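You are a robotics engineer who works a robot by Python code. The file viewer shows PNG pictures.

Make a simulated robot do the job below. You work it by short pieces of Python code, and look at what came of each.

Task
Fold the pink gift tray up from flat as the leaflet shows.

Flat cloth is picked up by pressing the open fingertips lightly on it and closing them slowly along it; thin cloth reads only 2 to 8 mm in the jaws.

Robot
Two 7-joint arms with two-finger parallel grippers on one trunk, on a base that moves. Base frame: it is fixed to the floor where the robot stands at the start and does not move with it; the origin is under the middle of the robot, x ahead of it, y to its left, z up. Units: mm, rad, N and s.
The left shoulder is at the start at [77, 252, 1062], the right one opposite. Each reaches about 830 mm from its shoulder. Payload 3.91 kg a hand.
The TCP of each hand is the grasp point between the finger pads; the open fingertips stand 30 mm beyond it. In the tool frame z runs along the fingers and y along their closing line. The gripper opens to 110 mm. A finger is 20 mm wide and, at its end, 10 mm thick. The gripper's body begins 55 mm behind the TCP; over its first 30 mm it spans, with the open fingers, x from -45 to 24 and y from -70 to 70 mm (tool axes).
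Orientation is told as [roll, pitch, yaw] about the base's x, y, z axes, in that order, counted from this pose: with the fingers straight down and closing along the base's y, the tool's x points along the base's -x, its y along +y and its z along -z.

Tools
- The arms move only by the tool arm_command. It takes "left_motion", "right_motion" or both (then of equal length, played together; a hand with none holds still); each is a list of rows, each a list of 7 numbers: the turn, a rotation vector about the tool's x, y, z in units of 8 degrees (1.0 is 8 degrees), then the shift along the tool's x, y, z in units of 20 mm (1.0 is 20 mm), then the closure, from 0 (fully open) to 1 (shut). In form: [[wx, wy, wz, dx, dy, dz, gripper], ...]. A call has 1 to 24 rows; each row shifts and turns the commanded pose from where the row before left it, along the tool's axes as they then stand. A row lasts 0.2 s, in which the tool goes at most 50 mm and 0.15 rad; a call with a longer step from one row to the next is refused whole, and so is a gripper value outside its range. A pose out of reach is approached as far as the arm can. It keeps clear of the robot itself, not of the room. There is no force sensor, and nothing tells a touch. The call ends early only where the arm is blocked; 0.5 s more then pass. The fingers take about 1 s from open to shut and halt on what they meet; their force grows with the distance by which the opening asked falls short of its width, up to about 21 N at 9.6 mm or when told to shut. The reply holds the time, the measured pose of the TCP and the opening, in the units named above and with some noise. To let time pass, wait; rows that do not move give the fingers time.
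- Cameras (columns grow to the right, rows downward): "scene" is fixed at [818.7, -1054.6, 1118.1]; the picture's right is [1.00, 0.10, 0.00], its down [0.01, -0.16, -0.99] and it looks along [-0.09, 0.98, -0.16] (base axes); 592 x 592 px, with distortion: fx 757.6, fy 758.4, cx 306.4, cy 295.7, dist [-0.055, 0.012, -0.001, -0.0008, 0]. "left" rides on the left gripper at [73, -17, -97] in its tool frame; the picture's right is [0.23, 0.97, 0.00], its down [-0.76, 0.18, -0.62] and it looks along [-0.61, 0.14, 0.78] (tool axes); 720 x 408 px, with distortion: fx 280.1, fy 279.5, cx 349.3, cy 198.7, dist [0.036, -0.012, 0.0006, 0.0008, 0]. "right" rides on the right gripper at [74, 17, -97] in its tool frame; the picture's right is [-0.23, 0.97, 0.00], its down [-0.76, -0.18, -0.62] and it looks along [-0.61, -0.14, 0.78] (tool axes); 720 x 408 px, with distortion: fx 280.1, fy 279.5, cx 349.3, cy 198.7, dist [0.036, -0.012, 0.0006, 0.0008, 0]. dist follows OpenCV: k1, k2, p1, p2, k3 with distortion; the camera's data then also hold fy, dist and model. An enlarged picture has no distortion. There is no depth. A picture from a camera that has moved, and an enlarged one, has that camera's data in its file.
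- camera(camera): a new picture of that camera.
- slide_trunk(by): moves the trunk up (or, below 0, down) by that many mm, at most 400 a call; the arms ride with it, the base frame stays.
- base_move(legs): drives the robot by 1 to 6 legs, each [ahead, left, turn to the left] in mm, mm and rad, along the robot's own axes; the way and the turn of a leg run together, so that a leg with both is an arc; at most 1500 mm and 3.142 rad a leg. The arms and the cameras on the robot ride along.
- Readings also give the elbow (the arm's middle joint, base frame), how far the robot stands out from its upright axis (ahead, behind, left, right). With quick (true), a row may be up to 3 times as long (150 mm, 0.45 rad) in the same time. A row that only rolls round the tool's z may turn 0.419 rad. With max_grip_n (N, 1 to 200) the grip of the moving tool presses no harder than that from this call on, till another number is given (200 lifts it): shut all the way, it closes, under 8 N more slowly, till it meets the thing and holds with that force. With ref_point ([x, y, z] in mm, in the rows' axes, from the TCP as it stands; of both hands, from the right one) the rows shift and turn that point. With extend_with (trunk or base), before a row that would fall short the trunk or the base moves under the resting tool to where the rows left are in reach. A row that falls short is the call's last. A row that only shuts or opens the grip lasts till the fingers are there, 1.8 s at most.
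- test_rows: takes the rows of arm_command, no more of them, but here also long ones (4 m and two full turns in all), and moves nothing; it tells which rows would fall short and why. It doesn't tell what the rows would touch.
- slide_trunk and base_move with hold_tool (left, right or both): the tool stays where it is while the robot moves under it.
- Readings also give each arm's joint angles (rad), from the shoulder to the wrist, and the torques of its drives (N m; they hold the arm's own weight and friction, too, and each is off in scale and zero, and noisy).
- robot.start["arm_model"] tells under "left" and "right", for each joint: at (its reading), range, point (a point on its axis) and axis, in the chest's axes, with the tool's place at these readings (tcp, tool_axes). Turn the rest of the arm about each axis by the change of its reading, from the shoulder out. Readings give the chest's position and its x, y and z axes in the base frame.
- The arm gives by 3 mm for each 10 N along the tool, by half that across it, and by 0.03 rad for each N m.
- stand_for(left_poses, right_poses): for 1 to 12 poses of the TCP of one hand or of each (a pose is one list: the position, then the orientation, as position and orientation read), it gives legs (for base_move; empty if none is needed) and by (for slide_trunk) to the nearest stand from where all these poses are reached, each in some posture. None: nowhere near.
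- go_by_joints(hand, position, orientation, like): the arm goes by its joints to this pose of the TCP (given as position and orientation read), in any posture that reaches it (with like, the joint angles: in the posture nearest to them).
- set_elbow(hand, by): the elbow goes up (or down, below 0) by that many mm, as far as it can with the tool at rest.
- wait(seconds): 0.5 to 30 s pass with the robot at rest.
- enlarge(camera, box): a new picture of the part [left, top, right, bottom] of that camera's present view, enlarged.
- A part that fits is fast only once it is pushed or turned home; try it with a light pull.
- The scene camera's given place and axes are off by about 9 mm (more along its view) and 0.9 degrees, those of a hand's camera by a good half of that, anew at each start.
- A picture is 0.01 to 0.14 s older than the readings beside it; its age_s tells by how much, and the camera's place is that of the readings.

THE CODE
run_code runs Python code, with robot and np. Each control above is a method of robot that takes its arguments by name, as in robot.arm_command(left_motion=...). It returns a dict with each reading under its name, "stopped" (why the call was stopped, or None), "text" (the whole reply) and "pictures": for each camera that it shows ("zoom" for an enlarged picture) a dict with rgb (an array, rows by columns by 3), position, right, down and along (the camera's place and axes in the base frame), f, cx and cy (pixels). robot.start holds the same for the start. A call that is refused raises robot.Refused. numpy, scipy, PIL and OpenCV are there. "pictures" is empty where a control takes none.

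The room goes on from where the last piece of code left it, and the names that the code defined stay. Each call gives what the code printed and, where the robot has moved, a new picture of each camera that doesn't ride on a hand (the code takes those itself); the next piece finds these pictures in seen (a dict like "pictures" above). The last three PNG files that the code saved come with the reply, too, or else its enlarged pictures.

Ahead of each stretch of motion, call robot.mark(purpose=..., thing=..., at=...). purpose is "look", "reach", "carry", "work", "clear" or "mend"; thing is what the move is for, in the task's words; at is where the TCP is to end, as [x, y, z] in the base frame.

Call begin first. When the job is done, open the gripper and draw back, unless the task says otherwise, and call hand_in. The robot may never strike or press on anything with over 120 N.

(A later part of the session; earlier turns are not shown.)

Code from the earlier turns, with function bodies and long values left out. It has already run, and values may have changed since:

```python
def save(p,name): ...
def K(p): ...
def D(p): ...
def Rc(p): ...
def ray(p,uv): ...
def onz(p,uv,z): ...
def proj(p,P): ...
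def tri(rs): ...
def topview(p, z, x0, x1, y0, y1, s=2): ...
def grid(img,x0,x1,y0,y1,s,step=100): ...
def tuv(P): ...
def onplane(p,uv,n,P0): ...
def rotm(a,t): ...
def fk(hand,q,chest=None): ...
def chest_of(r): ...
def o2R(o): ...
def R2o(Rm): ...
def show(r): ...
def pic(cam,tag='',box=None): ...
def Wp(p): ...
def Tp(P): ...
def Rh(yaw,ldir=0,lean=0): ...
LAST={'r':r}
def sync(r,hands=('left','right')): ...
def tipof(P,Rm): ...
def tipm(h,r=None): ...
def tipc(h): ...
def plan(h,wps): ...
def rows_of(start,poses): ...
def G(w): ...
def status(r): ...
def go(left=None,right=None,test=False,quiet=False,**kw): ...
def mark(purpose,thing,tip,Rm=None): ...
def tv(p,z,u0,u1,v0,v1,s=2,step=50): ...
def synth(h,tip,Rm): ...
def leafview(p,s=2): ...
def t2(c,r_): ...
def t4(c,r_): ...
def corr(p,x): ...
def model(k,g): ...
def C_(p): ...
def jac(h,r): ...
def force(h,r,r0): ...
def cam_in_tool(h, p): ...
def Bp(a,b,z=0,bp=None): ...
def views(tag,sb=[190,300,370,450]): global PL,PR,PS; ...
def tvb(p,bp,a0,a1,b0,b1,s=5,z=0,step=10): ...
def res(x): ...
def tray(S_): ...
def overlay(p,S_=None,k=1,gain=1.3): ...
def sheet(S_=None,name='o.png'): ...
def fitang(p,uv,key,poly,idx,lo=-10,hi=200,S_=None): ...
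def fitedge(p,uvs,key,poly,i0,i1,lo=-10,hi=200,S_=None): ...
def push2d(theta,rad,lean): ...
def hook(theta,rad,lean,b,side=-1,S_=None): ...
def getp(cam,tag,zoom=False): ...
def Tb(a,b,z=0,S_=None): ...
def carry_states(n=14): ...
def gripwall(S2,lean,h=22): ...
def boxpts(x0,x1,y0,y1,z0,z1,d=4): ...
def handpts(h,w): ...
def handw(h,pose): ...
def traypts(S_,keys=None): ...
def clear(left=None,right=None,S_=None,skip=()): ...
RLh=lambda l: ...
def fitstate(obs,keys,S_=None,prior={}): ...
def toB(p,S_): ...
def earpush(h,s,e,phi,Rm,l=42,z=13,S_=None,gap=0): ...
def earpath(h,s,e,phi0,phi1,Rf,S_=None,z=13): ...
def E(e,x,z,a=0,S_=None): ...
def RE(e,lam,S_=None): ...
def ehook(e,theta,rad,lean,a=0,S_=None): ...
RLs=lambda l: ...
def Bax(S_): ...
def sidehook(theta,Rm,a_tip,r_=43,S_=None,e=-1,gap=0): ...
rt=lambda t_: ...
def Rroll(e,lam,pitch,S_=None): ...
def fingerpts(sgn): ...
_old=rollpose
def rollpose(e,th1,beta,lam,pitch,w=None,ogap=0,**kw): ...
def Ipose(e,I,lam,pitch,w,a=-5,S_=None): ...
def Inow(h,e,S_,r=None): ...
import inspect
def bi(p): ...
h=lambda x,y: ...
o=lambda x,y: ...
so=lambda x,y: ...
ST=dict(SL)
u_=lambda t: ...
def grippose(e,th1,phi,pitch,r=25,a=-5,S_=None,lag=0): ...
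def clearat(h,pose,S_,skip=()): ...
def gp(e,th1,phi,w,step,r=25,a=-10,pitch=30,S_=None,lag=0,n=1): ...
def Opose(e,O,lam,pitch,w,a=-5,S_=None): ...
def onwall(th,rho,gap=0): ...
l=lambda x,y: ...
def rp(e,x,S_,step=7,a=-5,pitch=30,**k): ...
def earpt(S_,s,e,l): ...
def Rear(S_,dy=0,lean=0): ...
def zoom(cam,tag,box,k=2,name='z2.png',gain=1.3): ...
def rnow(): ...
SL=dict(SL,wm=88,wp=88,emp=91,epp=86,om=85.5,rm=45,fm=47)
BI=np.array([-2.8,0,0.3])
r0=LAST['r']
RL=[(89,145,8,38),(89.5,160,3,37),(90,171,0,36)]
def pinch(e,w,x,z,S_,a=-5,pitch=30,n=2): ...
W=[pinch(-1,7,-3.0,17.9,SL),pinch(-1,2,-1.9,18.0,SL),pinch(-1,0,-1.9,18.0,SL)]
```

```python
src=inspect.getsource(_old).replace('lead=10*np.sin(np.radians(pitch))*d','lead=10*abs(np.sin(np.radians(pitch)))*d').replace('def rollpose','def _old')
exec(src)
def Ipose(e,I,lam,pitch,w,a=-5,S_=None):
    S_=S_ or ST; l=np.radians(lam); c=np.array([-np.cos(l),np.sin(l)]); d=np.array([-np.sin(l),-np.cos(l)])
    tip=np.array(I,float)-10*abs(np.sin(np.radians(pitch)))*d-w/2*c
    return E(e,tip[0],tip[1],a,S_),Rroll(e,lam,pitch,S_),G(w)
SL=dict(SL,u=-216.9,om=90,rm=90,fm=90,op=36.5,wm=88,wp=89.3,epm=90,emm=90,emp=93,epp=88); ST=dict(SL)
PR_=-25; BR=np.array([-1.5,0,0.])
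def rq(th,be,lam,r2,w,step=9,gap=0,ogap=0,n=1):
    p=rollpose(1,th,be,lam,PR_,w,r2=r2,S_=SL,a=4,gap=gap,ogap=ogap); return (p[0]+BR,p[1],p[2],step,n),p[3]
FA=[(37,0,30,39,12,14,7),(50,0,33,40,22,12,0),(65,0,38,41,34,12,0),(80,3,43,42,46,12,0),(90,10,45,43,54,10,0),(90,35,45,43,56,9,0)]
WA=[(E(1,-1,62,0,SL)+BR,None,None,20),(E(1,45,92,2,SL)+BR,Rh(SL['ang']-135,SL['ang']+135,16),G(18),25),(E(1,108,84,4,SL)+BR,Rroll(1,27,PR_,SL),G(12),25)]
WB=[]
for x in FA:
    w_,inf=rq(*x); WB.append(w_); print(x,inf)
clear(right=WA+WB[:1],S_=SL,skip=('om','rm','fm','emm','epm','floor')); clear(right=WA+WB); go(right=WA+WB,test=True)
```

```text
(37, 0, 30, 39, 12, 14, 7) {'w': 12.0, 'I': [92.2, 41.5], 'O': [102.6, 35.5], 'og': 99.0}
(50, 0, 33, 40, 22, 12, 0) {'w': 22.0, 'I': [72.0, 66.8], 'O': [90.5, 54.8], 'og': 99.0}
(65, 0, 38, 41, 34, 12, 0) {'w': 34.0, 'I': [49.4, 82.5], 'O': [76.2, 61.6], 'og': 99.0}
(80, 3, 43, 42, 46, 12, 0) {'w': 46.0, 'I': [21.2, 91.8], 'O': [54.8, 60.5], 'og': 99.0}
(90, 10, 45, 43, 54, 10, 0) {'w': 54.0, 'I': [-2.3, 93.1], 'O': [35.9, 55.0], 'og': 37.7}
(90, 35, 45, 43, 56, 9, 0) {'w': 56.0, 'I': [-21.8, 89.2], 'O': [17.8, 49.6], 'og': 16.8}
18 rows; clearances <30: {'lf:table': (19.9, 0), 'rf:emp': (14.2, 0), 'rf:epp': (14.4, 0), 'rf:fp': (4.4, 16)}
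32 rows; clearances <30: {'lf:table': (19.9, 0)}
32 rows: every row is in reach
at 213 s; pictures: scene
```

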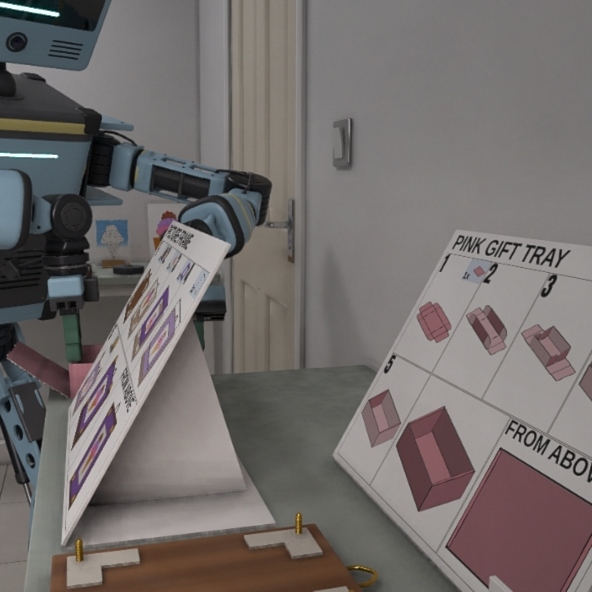

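```python
FA[0]=(37,0,30,44,12,16,6); FA[1]=(50,0,33,42,22,12,0)
WB=[rq(*x)[0] for x in FA]
tl=tipc('left')
mark('reach','front end wall of the pink gift tray',WB[0][0],WB[0][1])
go(left=[(tl+[0.6,0,-1.5],None,None,1)],right=WA+WB[:1])
mark('work','front end wall of the pink gift tray, up against the ears',WB[4][0],WB[4][1])
go(right=WB[1:5]); r1=LAST['r']
print(Inow('right',1,SL))
views('s17',[0,270,180,450]); sheet(dict(SL,op=88,rp=6,fp=6,emp=90,epp=90))
```

```text
left tip [-122.9  155.1  822.9] m-c [ 3.8  0.6 -0.5] rot [ 0.1 -0.  -0.2] w 6.0 elbow [  33.  524. 1086.] q [ 1.72  0.58 -1.7   1.8  -2.2   0.94  0.72]
right tip [-413.3  182.4  849.5] m-c [1.1 1.2 0.3] rot [ 0.1 -0.   0.2] w 11.4 elbow [-821.   77. 1090.] q [ 1.48  1.15 -1.51  2.22 -1.54  0.84 -1.67]
left tip [-122.7  155.2  822.9] m-c [ 4.1  0.6 -0.5] rot [-0.1  0.  -0.3] w 5.8 elbow [  35.  523. 1084.] q [ 1.72  0.59 -1.69  1.8  -2.19  0.94  0.72]
right tip [-332.1  175.4  877.1] m-c [ 0.6 -0.8 -1.5] rot [0.3 0.3 0.3] w 54.0 elbow [-783.   62. 1074.] q [ 1.5   1.02 -1.47  2.13 -1.52  0.64 -1.75]
[[-1.6, 91.4], [36.8, 53.5]]
at 220 s; pictures: scene, v.png, o.png
```

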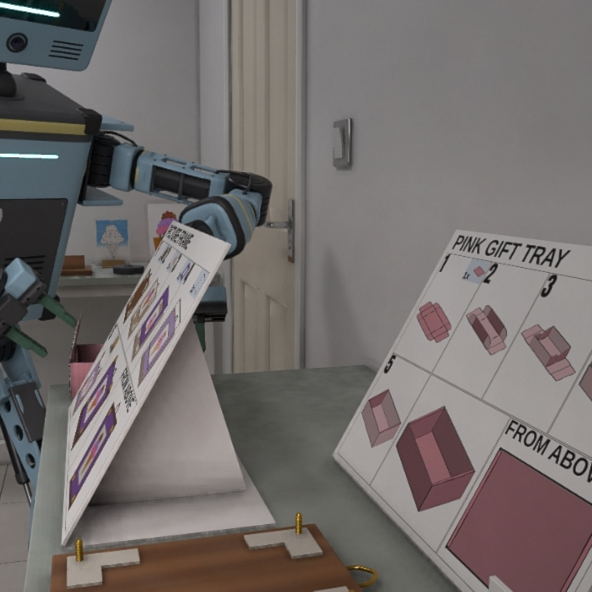

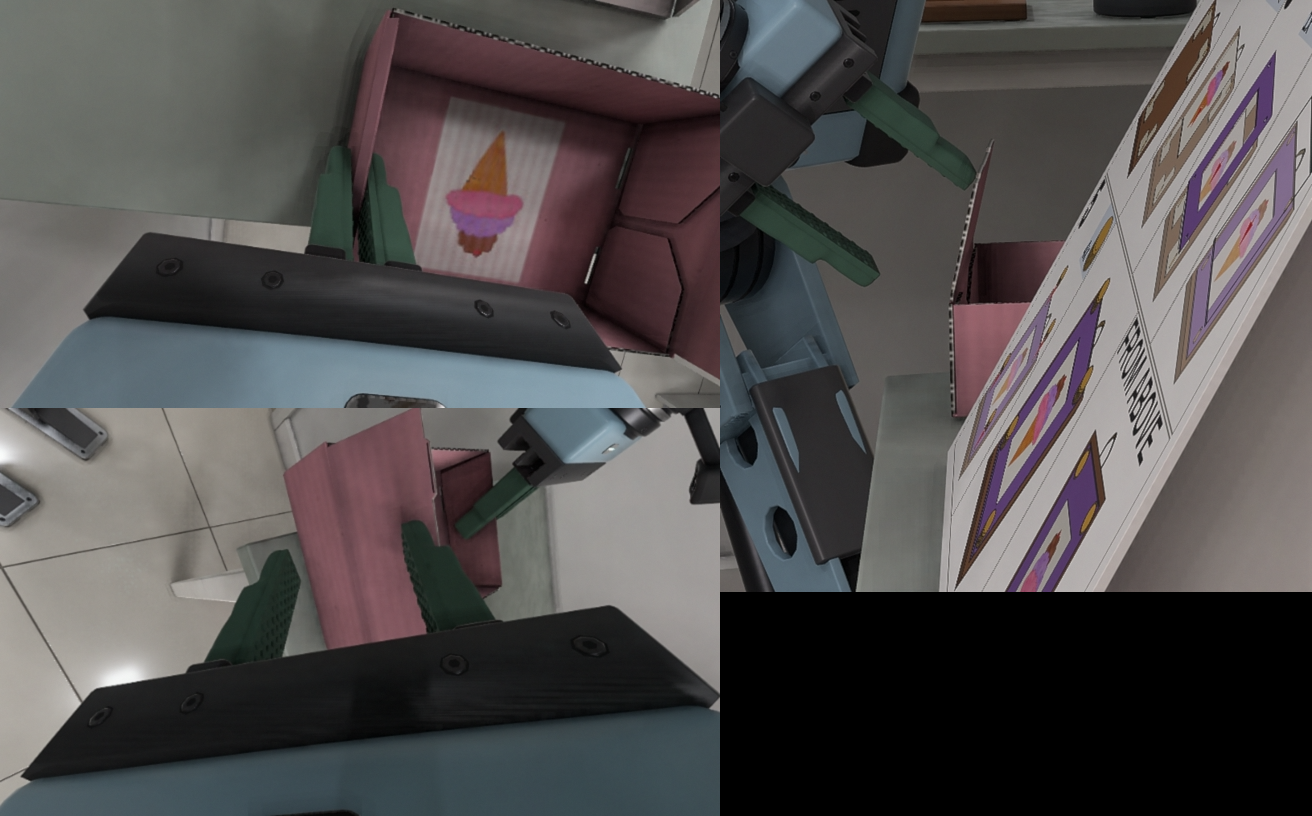

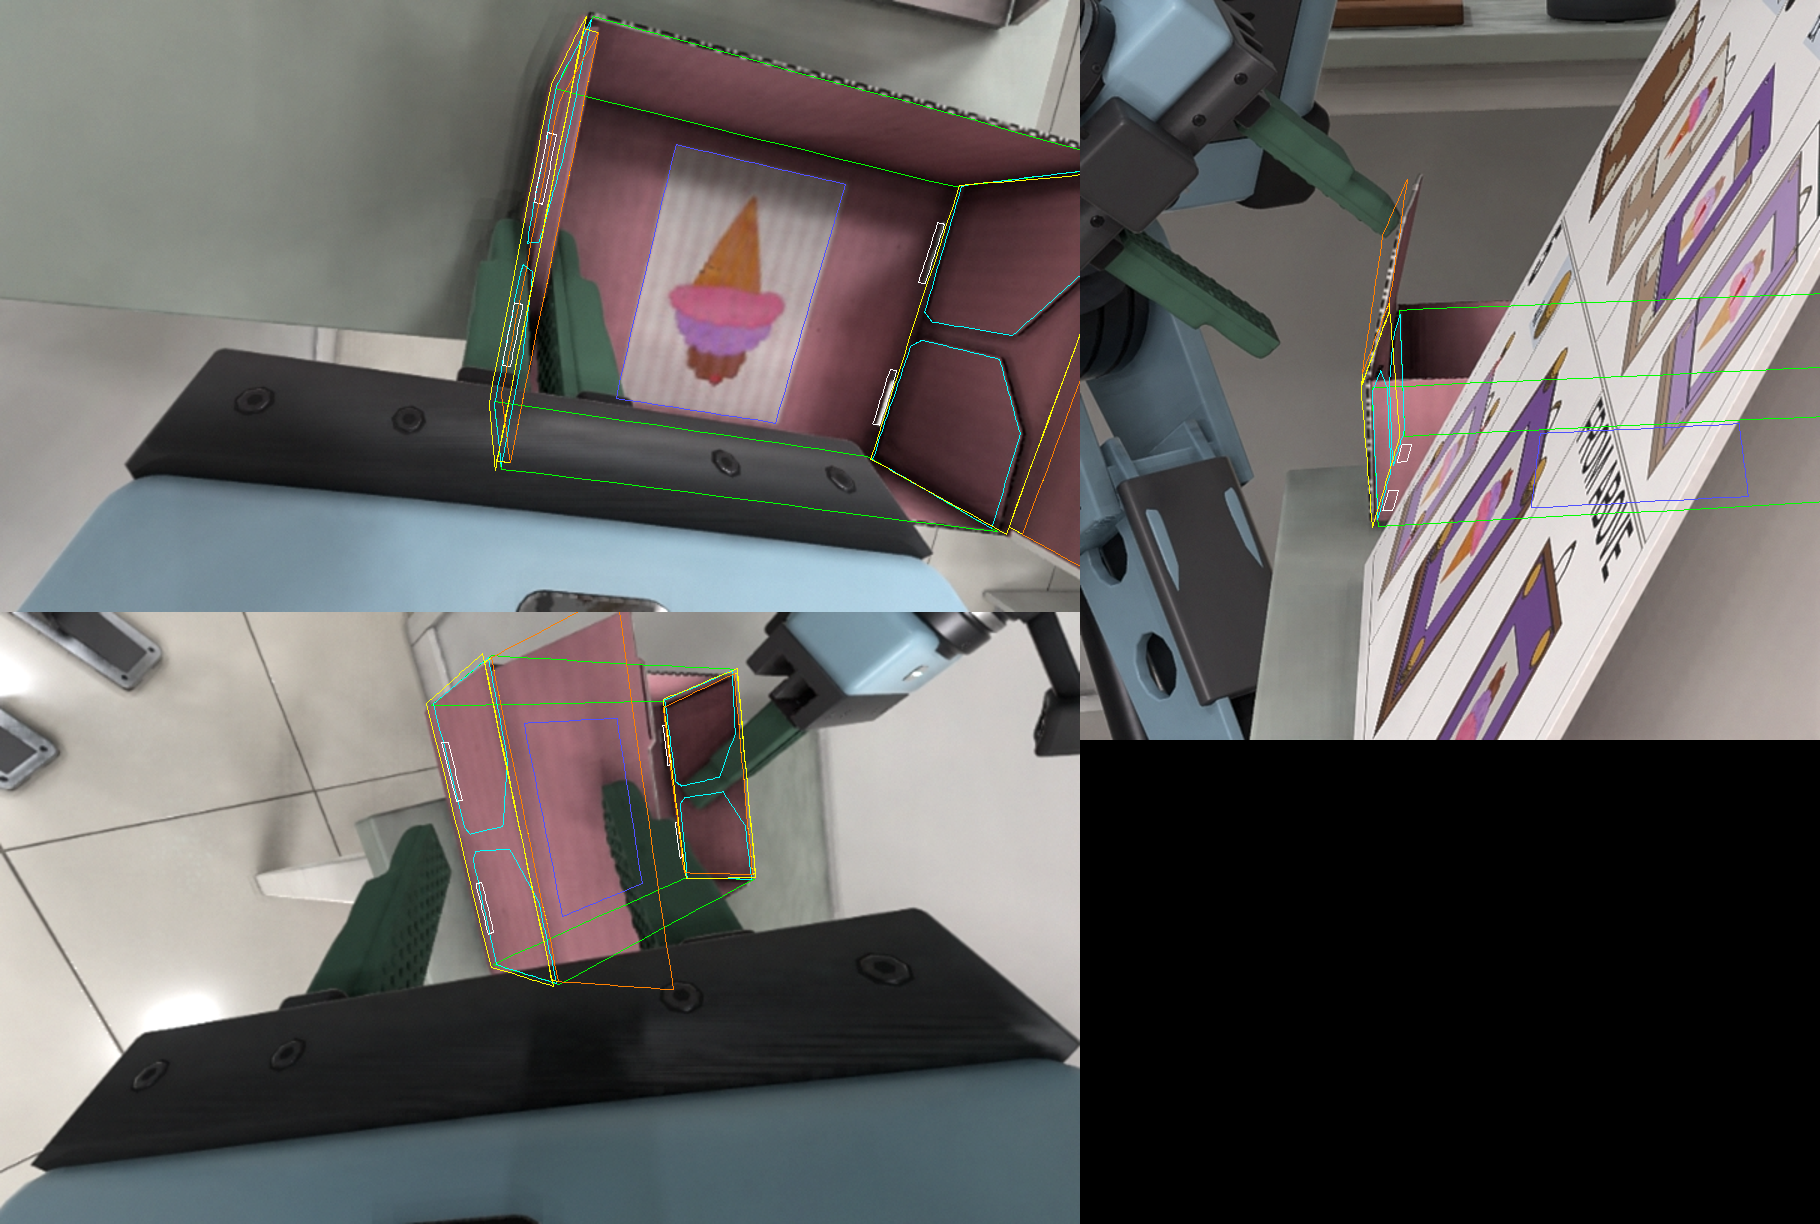

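```python
BR=np.array([-0.5,0.5,1.2])
FB=[(90,30,45,43,55,8,0),(90,45,45,43,56,8,0)]
W=[rq(*x,n=2)[0] for x in FB]; print([rq(*x)[1] for x in FB])
mark('work','rim and inner flap of the front end wall, over the ears',W[-1][0],W[-1][1])
go(right=W); print(Inow('right',1,SL),force('right',LAST['r'],r1))
views('s18',[0,270,180,450]); sheet(dict(SL,op=90,rp=22.5,fp=22.5,emp=90,epp=90))
```

```text
[{'w': 55.0, 'I': [-17.8, 90.4], 'O': [21.1, 51.5], 'og': 20.1}, {'w': 56.0, 'I': [-29.6, 85.6], 'O': [10.0, 46.0], 'og': 9.0}]
left tip [-122.7  155.1  822.7] m-c [ 4.1  0.5 -0.7] rot [-0.   0.  -0.3] w 5.8 elbow [  35.  523. 1084.] q [ 1.72  0.59 -1.69  1.8  -2.19  0.94  0.72]
right tip [-303.8  174.3  871.5] m-c [ 1.4 -0.7 -0.1] rot [0.4 0.3 0.1] w 55.0 elbow [-753.   55. 1062.] q [ 1.5   0.93 -1.47  2.06 -1.55  0.65 -1.73]
[[-30.3, 86.2], [8.8, 47.5]] [ 0.9 -0.1  0.2]
at 221 s; pictures: scene, v.png, o.png
```

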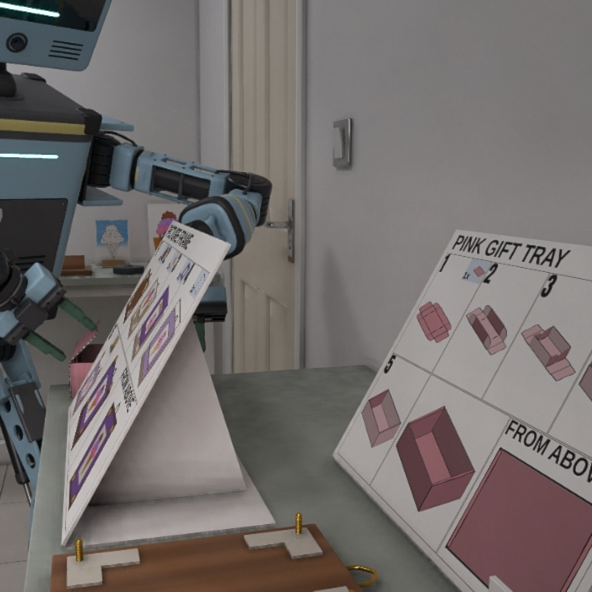

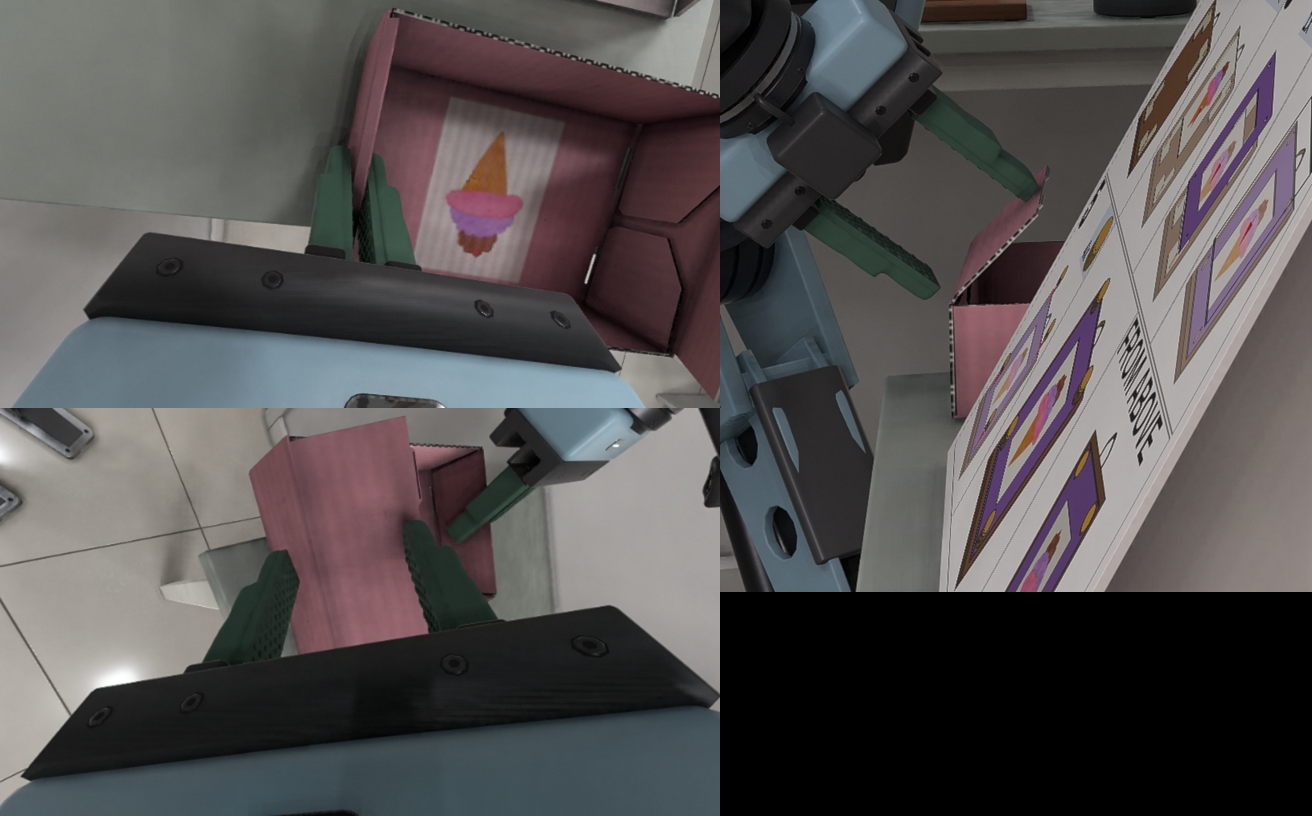

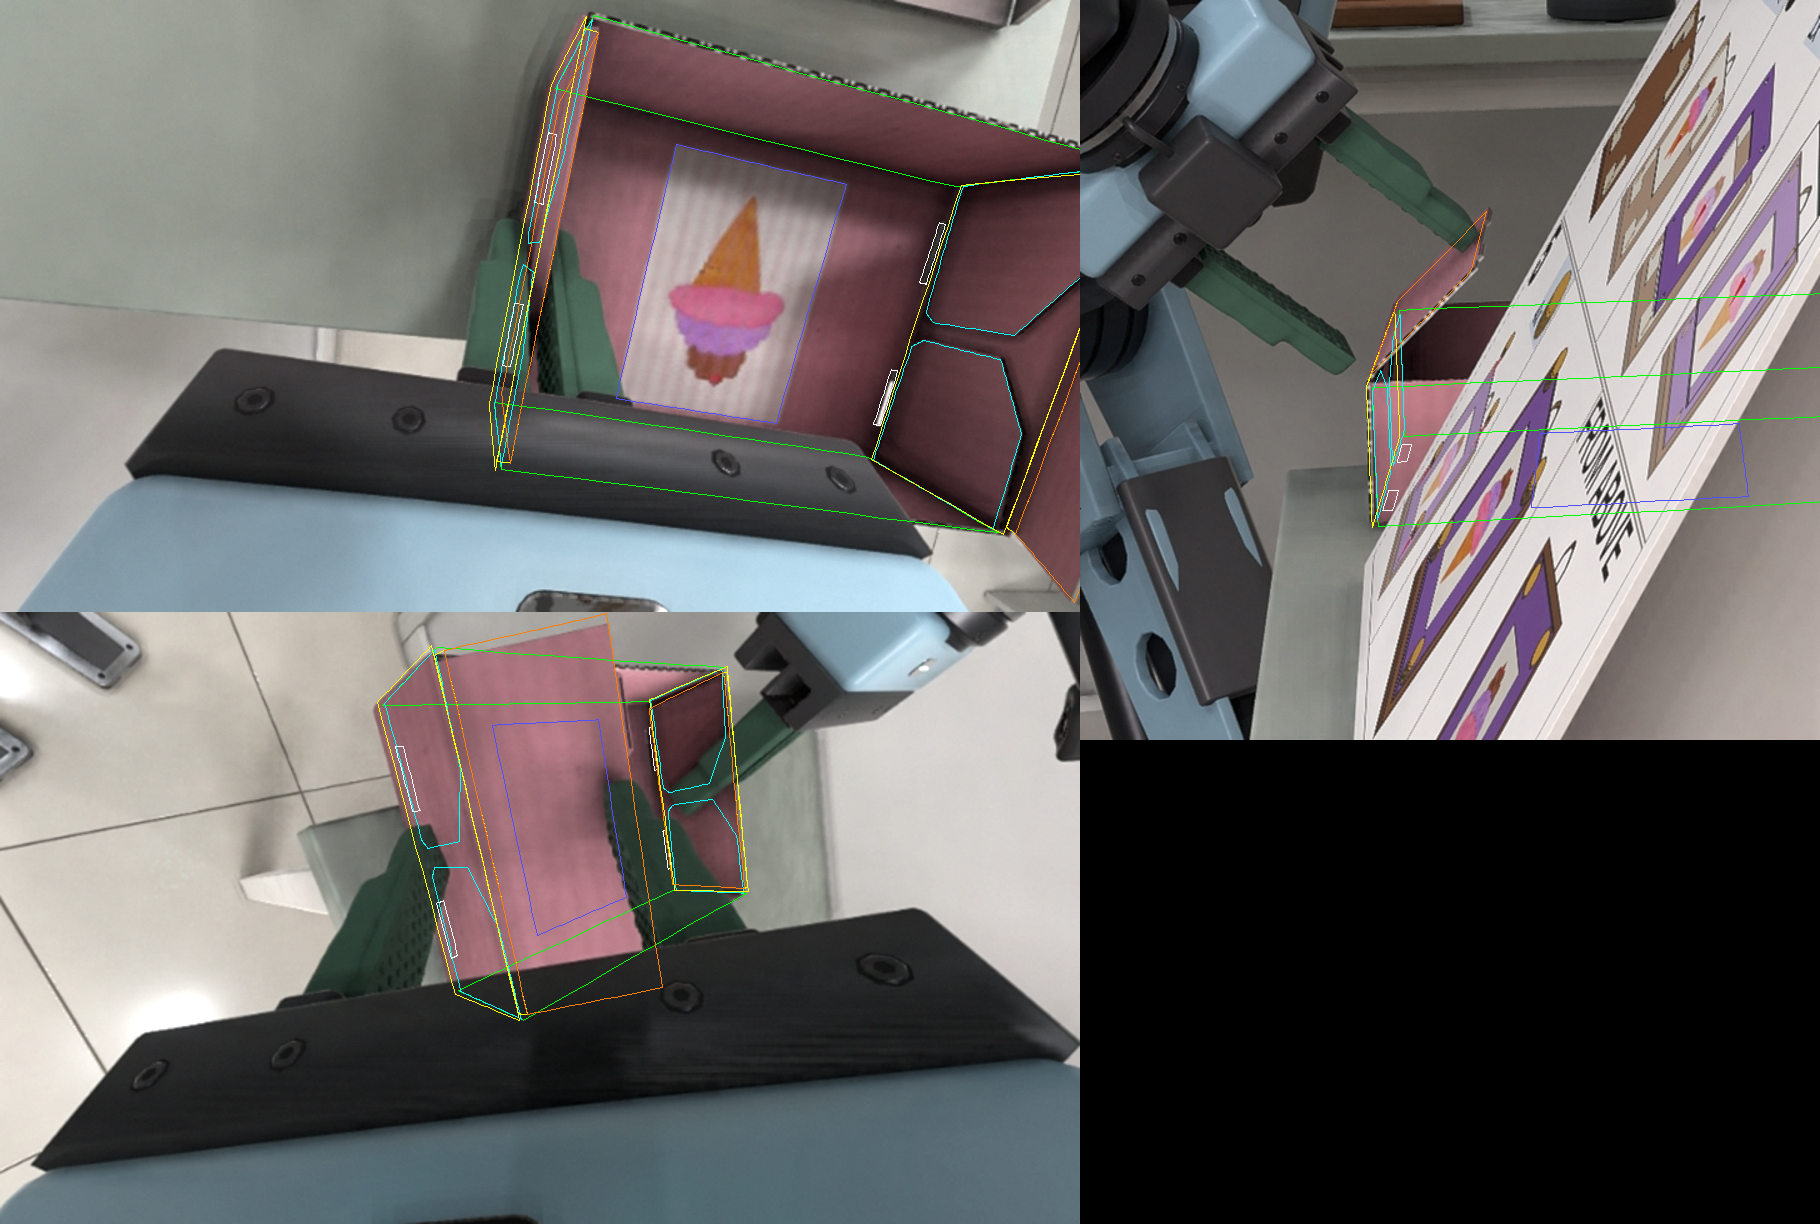

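```python
BR=np.array([-1.2,0.6,0.3])
FC=[(90,60,44,42.5,None,8,0,2.5),(90,76,40,41.5,None,8,0,2),(90,90,34,40.5,None,8,0,1.5),(89.5,103,27,39.5,None,8,0,1),(89.5,117,20,39,None,8,0,0.6),(89.5,130,14,38.5,None,8,0,0.4)]
FD=[(89.5,145,8,38,None,6,0,0.2),(89.5,160,3,37,None,6,0,0.2),(90,170,0,36,None,6,0,0.2)]
W=[rq(*x,n=2)[0] for x in FC]
for x in FC+FD: print(rq(*x)[1])
WW=W+[rq(*x,n=2)[0] for x in FD]
clear(right=WW,S_=SL,skip=('om','rm','fm','emm','epm','op','rp','fp','emp','epp')); go(right=WW,test=True)
mark('work','rim and inner flap of the front end wall, over the ears and down inside',W[-1][0],W[-1][1])
go(right=W); print(Inow('right',1,SL),force('right',LAST['r'],r1))
views('s19',[0,270,180,450]); sheet(dict(SL,op=88.5,rp=65,fp=65,emp=90,epp=90))
```

```text
{'w': 58.2, 'I': [-38.4, 78.1], 'O': [3.5, 37.6], 'og': 2.5}
{'w': 59.6, 'I': [-42.6, 66.6], 'O': [3.0, 28.3], 'og': 2.0}
{'w': 55.4, 'I': [-43.5, 56.3], 'O': [2.5, 25.3], 'og': 1.5}
{'w': 49.2, 'I': [-41.6, 47.4], 'O': [2.2, 25.0], 'og': 1.0}
{'w': 42.8, 'I': [-38.5, 38.0], 'O': [1.8, 23.4], 'og': 0.6}
{'w': 36.4, 'I': [-33.7, 30.4], 'O': [1.6, 21.6], 'og': 0.5}
{'w': 28.2, 'I': [-26.4, 23.2], 'O': [1.5, 19.3], 'og': 0.3}
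{'w': 19.0, 'I': [-17.6, 18.8], 'O': [1.4, 17.8], 'og': 0.3}
{'w': 12.6, 'I': [-11.4, 17.4], 'O': [1.2, 17.4], 'og': 0.2}
18 rows; clearances <30: {'lf:table': (18.4, 0), 'lf:floor': (16.8, 0), 'rf:table': (19.1, 15), 'rf:floor': (17.7, 17)}
18 rows: every row is in reach
left tip [-122.4  155.2  822.7] m-c [ 4.4  0.7 -0.7] rot [ 0.1  0.1 -0.3] w 5.9 elbow [  35.  523. 1084.] q [ 1.72  0.59 -1.69  1.81 -2.2   0.95  0.72]
right tip [-296.2  173.8  830.4] m-c [ 1.5 -0.8 -1.6] rot [0.  0.  0.4] w 37.2 elbow [-651.   43. 1072.] q [ 1.66  0.64 -1.57  1.8  -1.48  1.12 -1.45]
[[-34.4, 29.1], [1.8, 20.3]] [ 5.3 -1.  -0.3]
at 224 s; pictures: scene, v.png, o.png
```

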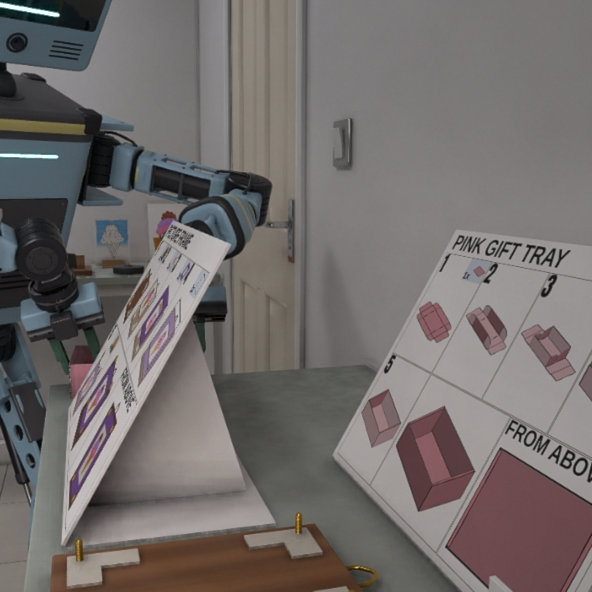

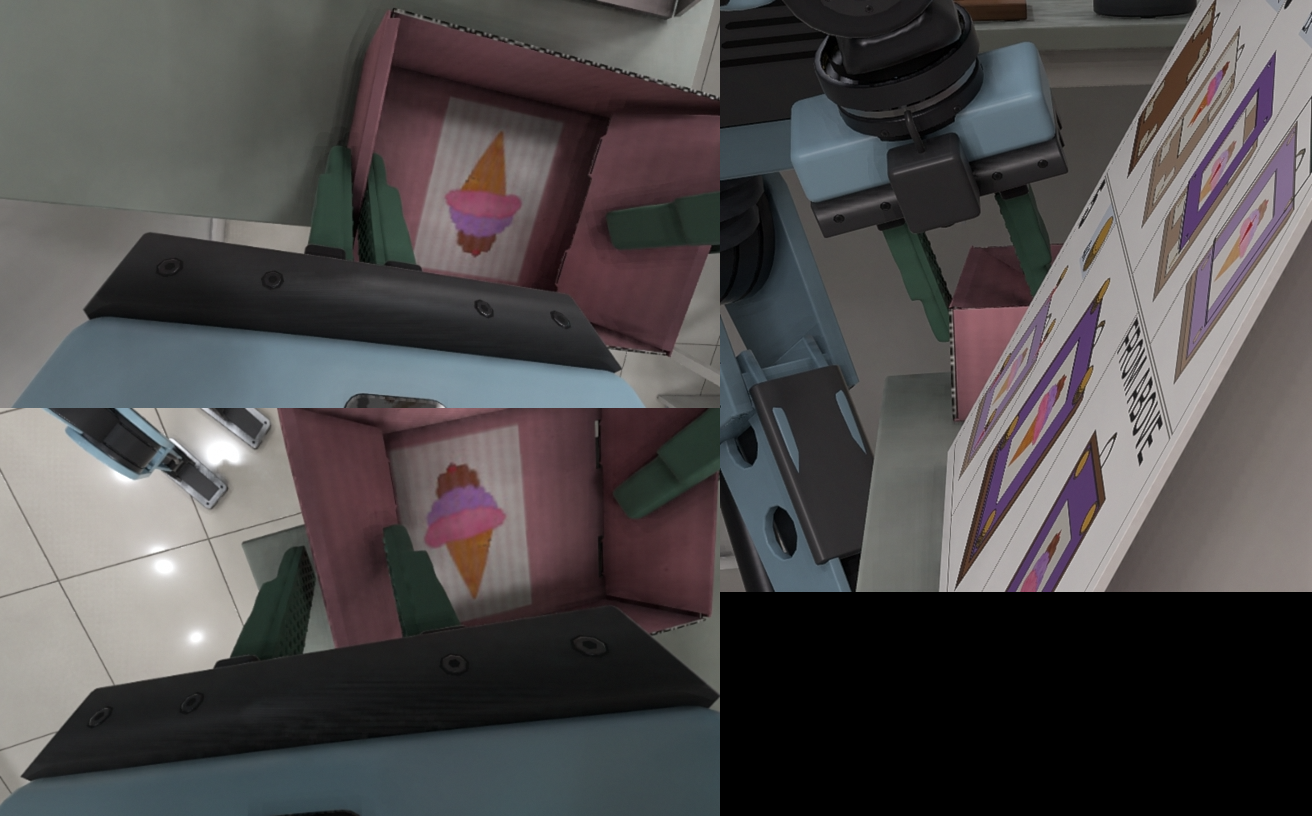

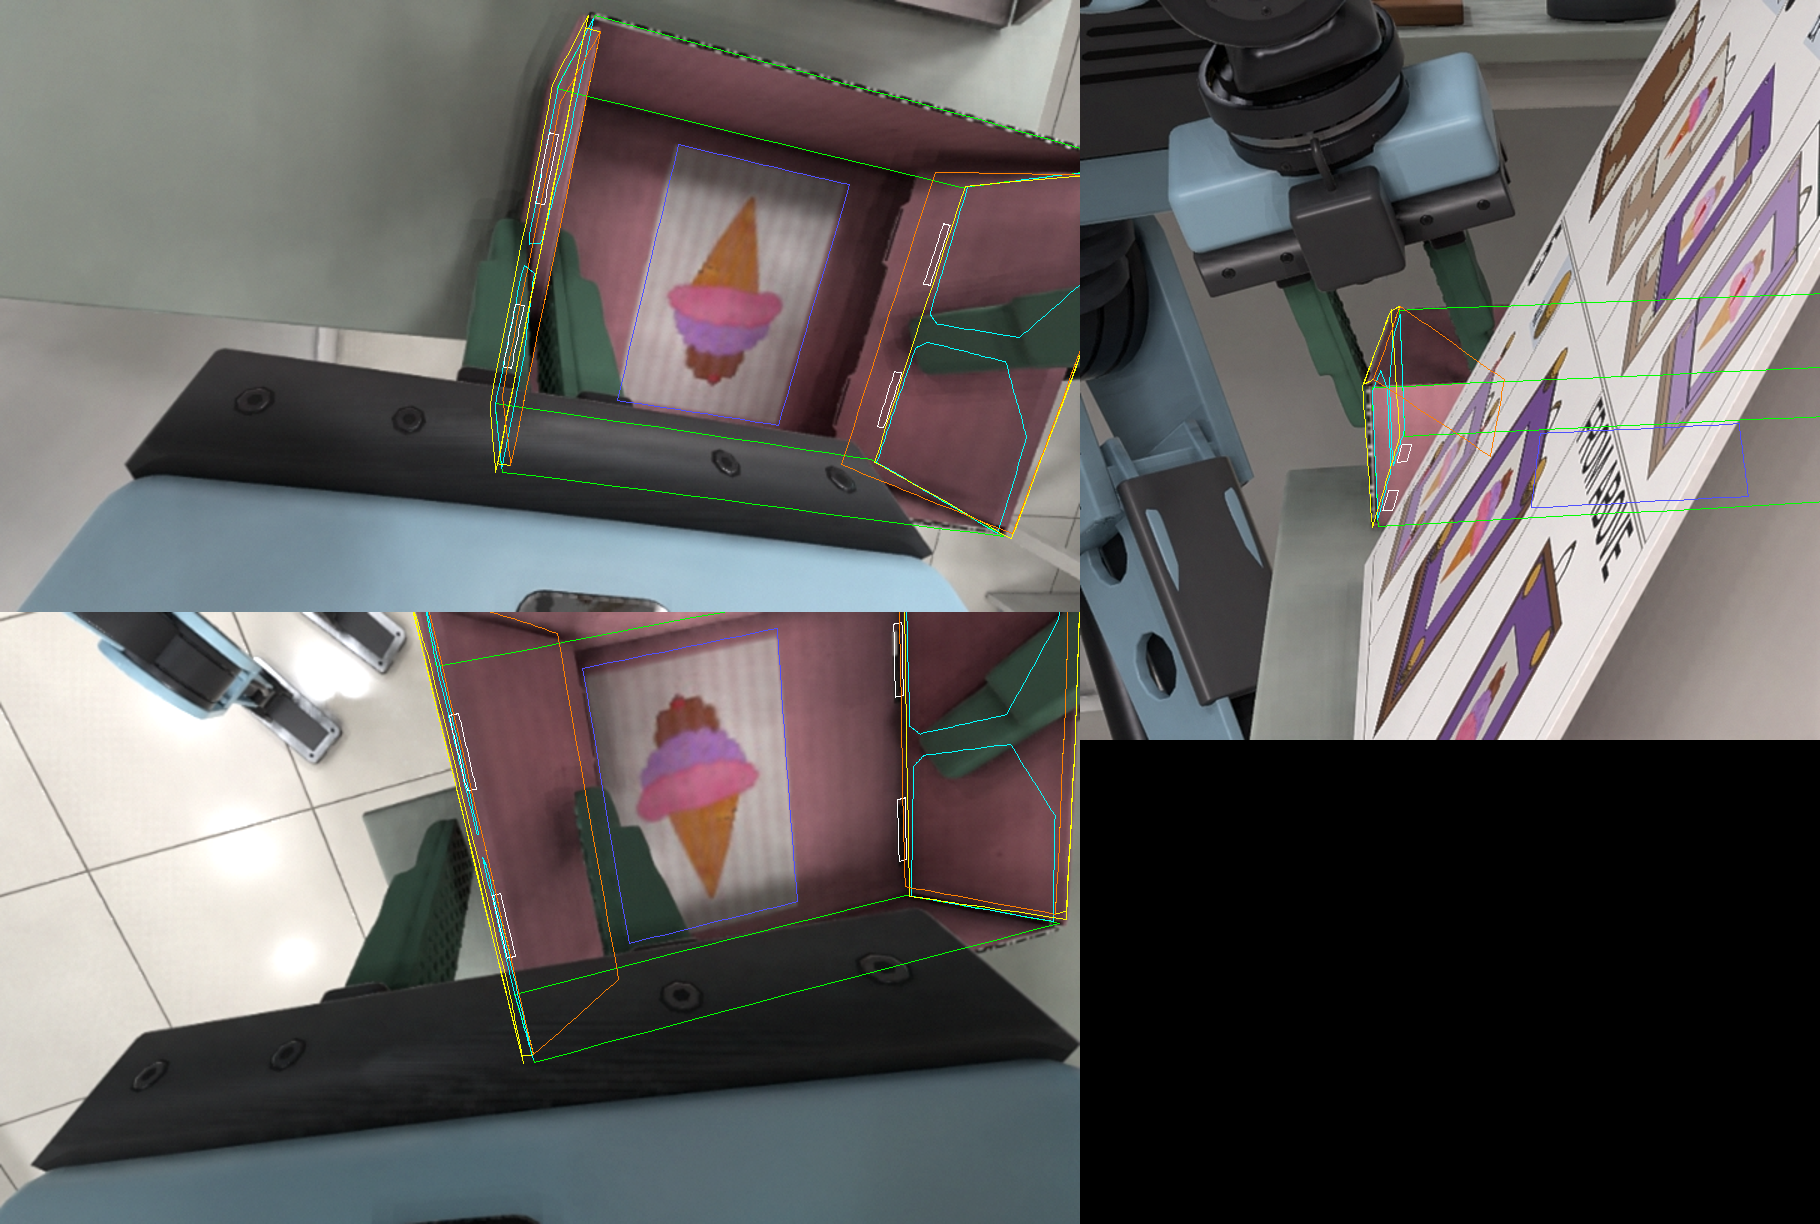

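```python
zoom('right','s19a',[565,0,655,80],k=1.5,name='z1.png',gain=1.7); zoom('right','s19b',[565,110,655,190],k=1.5,name='z2.png',gain=1.7); zoom('left','s19c',[530,100,660,300],k=1.5,name='z3.png',gain=1.7)
```

```text
at 224 s; pictures: z1.png, z2.png, z3.png
```

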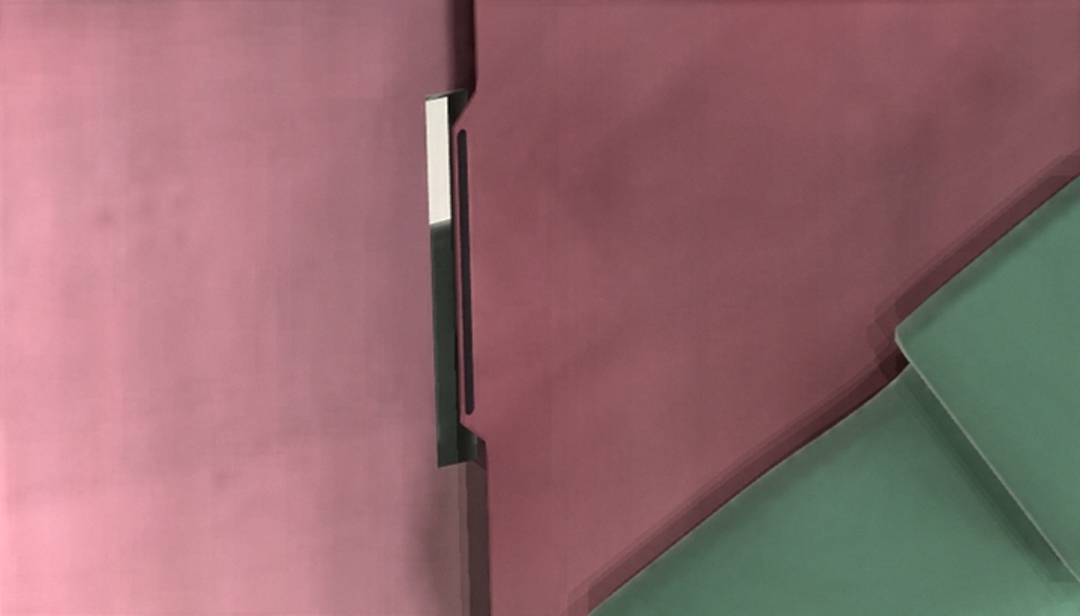

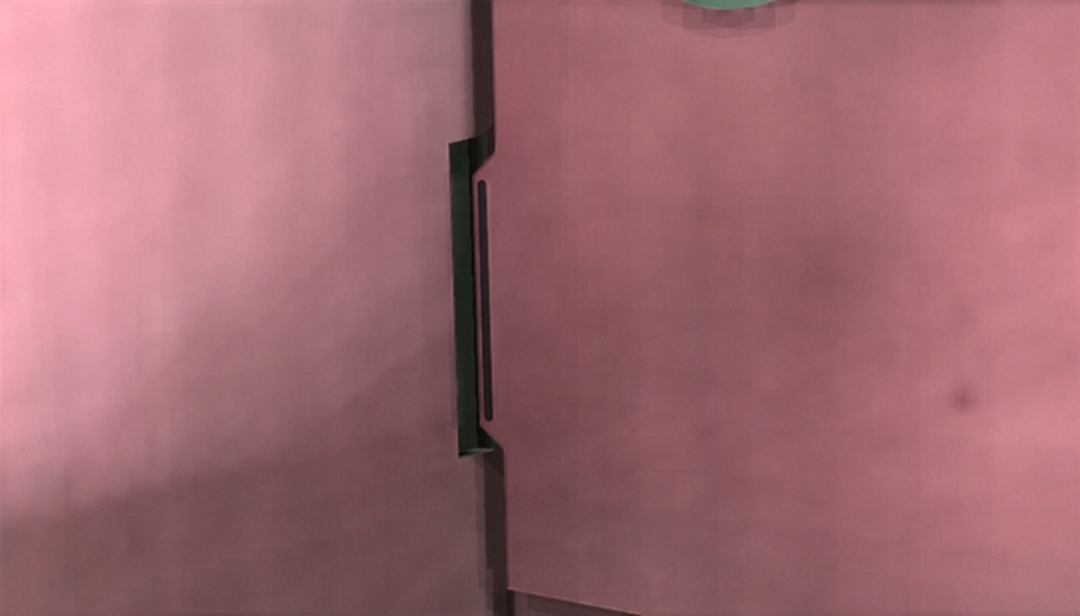

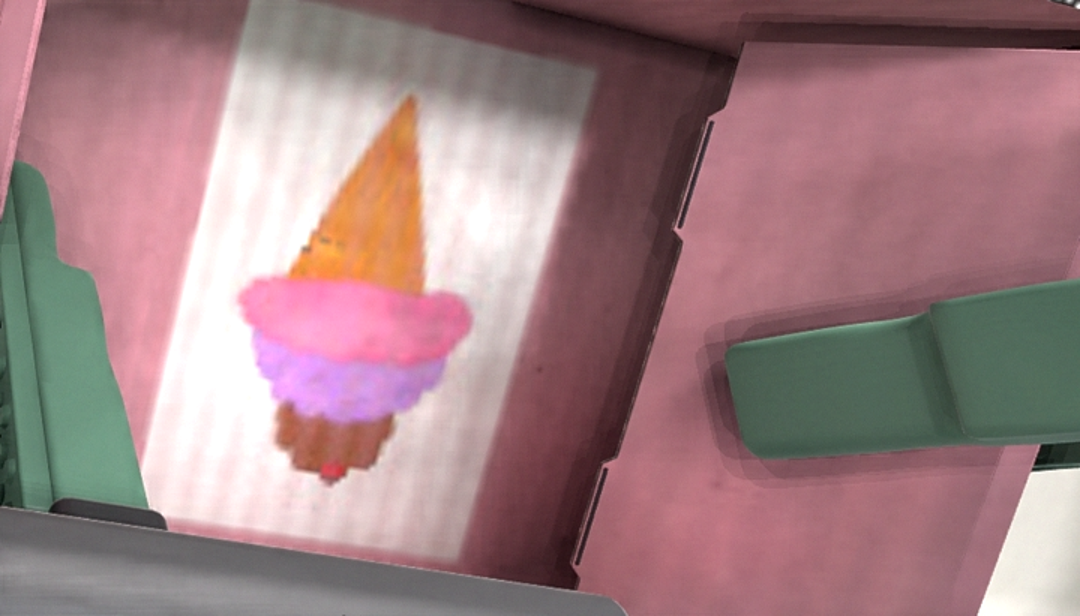

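```python
za=pic('right','s19a',[565,0,655,80]); zb=pic('right','s19b',[565,110,655,190])
k15=lambda x,y:np.array([x,y])/1.5-0.17
Sx=fitstate([(za,k15(425,96),(48.7,-89.1)),(za,k15(438,466),(21.1,-89.1)),(zb,k15(449,143),(-21.1,-89.1)),(zb,k15(459,457),(-48.7,-89.1))],['u','v','ang'],SL)
def pj(p,a,b,z,S_): return ((proj(C_(p),Wp(Tb(a,b,z-1,S_)))[0]+.17)*1.5).round(0)
for p,a in ((za,35),(zb,-35)):
    for nm,b,zz in (('slot near',89.1,1),('slot far',92.7,1),('tab bottom nominal',89.85,-0.5),('flap edge nominal',89.85,1.8),('flap edge +1',89.85,2.8),('flap edge b+1',90.85,1.8)): print(nm,pj(p,a,-b,zz,Sx),end='; ')
    print()
```

```text
{'u': -217.3, 'v': 162.5, 'ang': 86.7} res [ 0.1 -0.5 -0.4 -0.5  0.   0.4  0.3  0.8]
slot near [431. 282.]; slot far [472. 273.]; tab bottom nominal [422. 287.]; flap edge nominal [449. 276.]; flap edge +1 [462. 272.]; flap edge b+1 [461. 274.]; 
slot near [454. 304.]; slot far [491. 295.]; tab bottom nominal [445. 302.]; flap edge nominal [471. 303.]; flap edge +1 [483. 303.]; flap edge b+1 [481. 300.];
at 224 s; pictures: 405_zoom.png, 406_zoom.png
```

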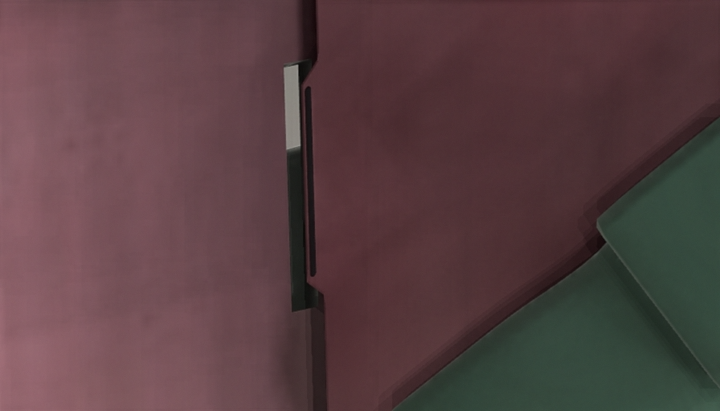

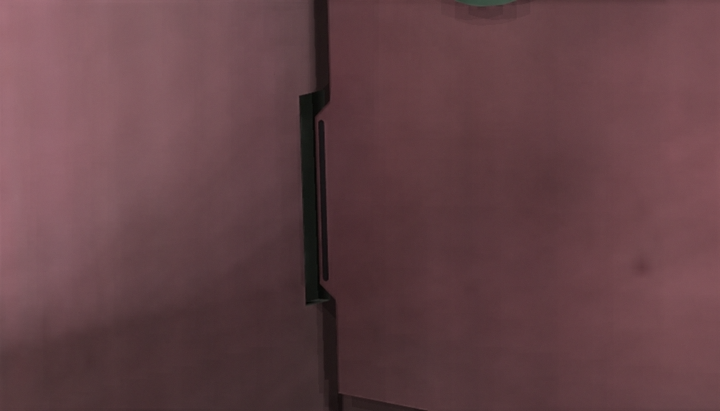

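```python
SL=dict(SL,u=-216.5); BR=np.array([-1.3,0.6,1.2])
W=[rq(*x,n=2)[0] for x in FD]
def pinchR(w,x,z,n=2,step=4): return (E(1,x,z+10*abs(np.sin(np.radians(PR_))),4,SL)+BR,Rroll(1,0,PR_,SL),G(w) if w>0 else 1.0,step,n)
W+=[pinchR(7,-3.0,17.8),pinchR(2,-2.0,17.8)]
mark('work','inner flap of the front end wall, tabs to the floor slots',W[-1][0],W[-1][1])
go(right=W); print(Inow('right',1,SL),force('right',LAST['r'],r1))
views('s20',[0,270,180,450]); zoom('left','s20a',[580,135,670,215],k=1.5,name='z1.png',gain=1.7); zoom('left','s20b',[550,230,640,310],k=1.5,name='z2.png',gain=1.7)
```

```text
left tip [-125.4  155.6  823.5] m-c [1.4 1.1 0.1] rot [-0.1 -0.  -0.1] w 5.9 elbow [  35.  523. 1084.] q [ 1.72  0.59 -1.69  1.8  -2.2   0.94  0.72]
right tip [-307.5  174.7  827. ] m-c [ 2.8 -0.8  2.2] rot [-0.7  0.1 -0.3] w 14.7 elbow [-615.   47. 1083.] q [ 1.72  0.54 -1.63  1.68 -1.4   1.28 -1.39]
[[-10.9, 21.3], [3.8, 21.1]] [-0.8 -0.4  0.3]
at 227 s; pictures: scene, v.png, z1.png, z2.png
```

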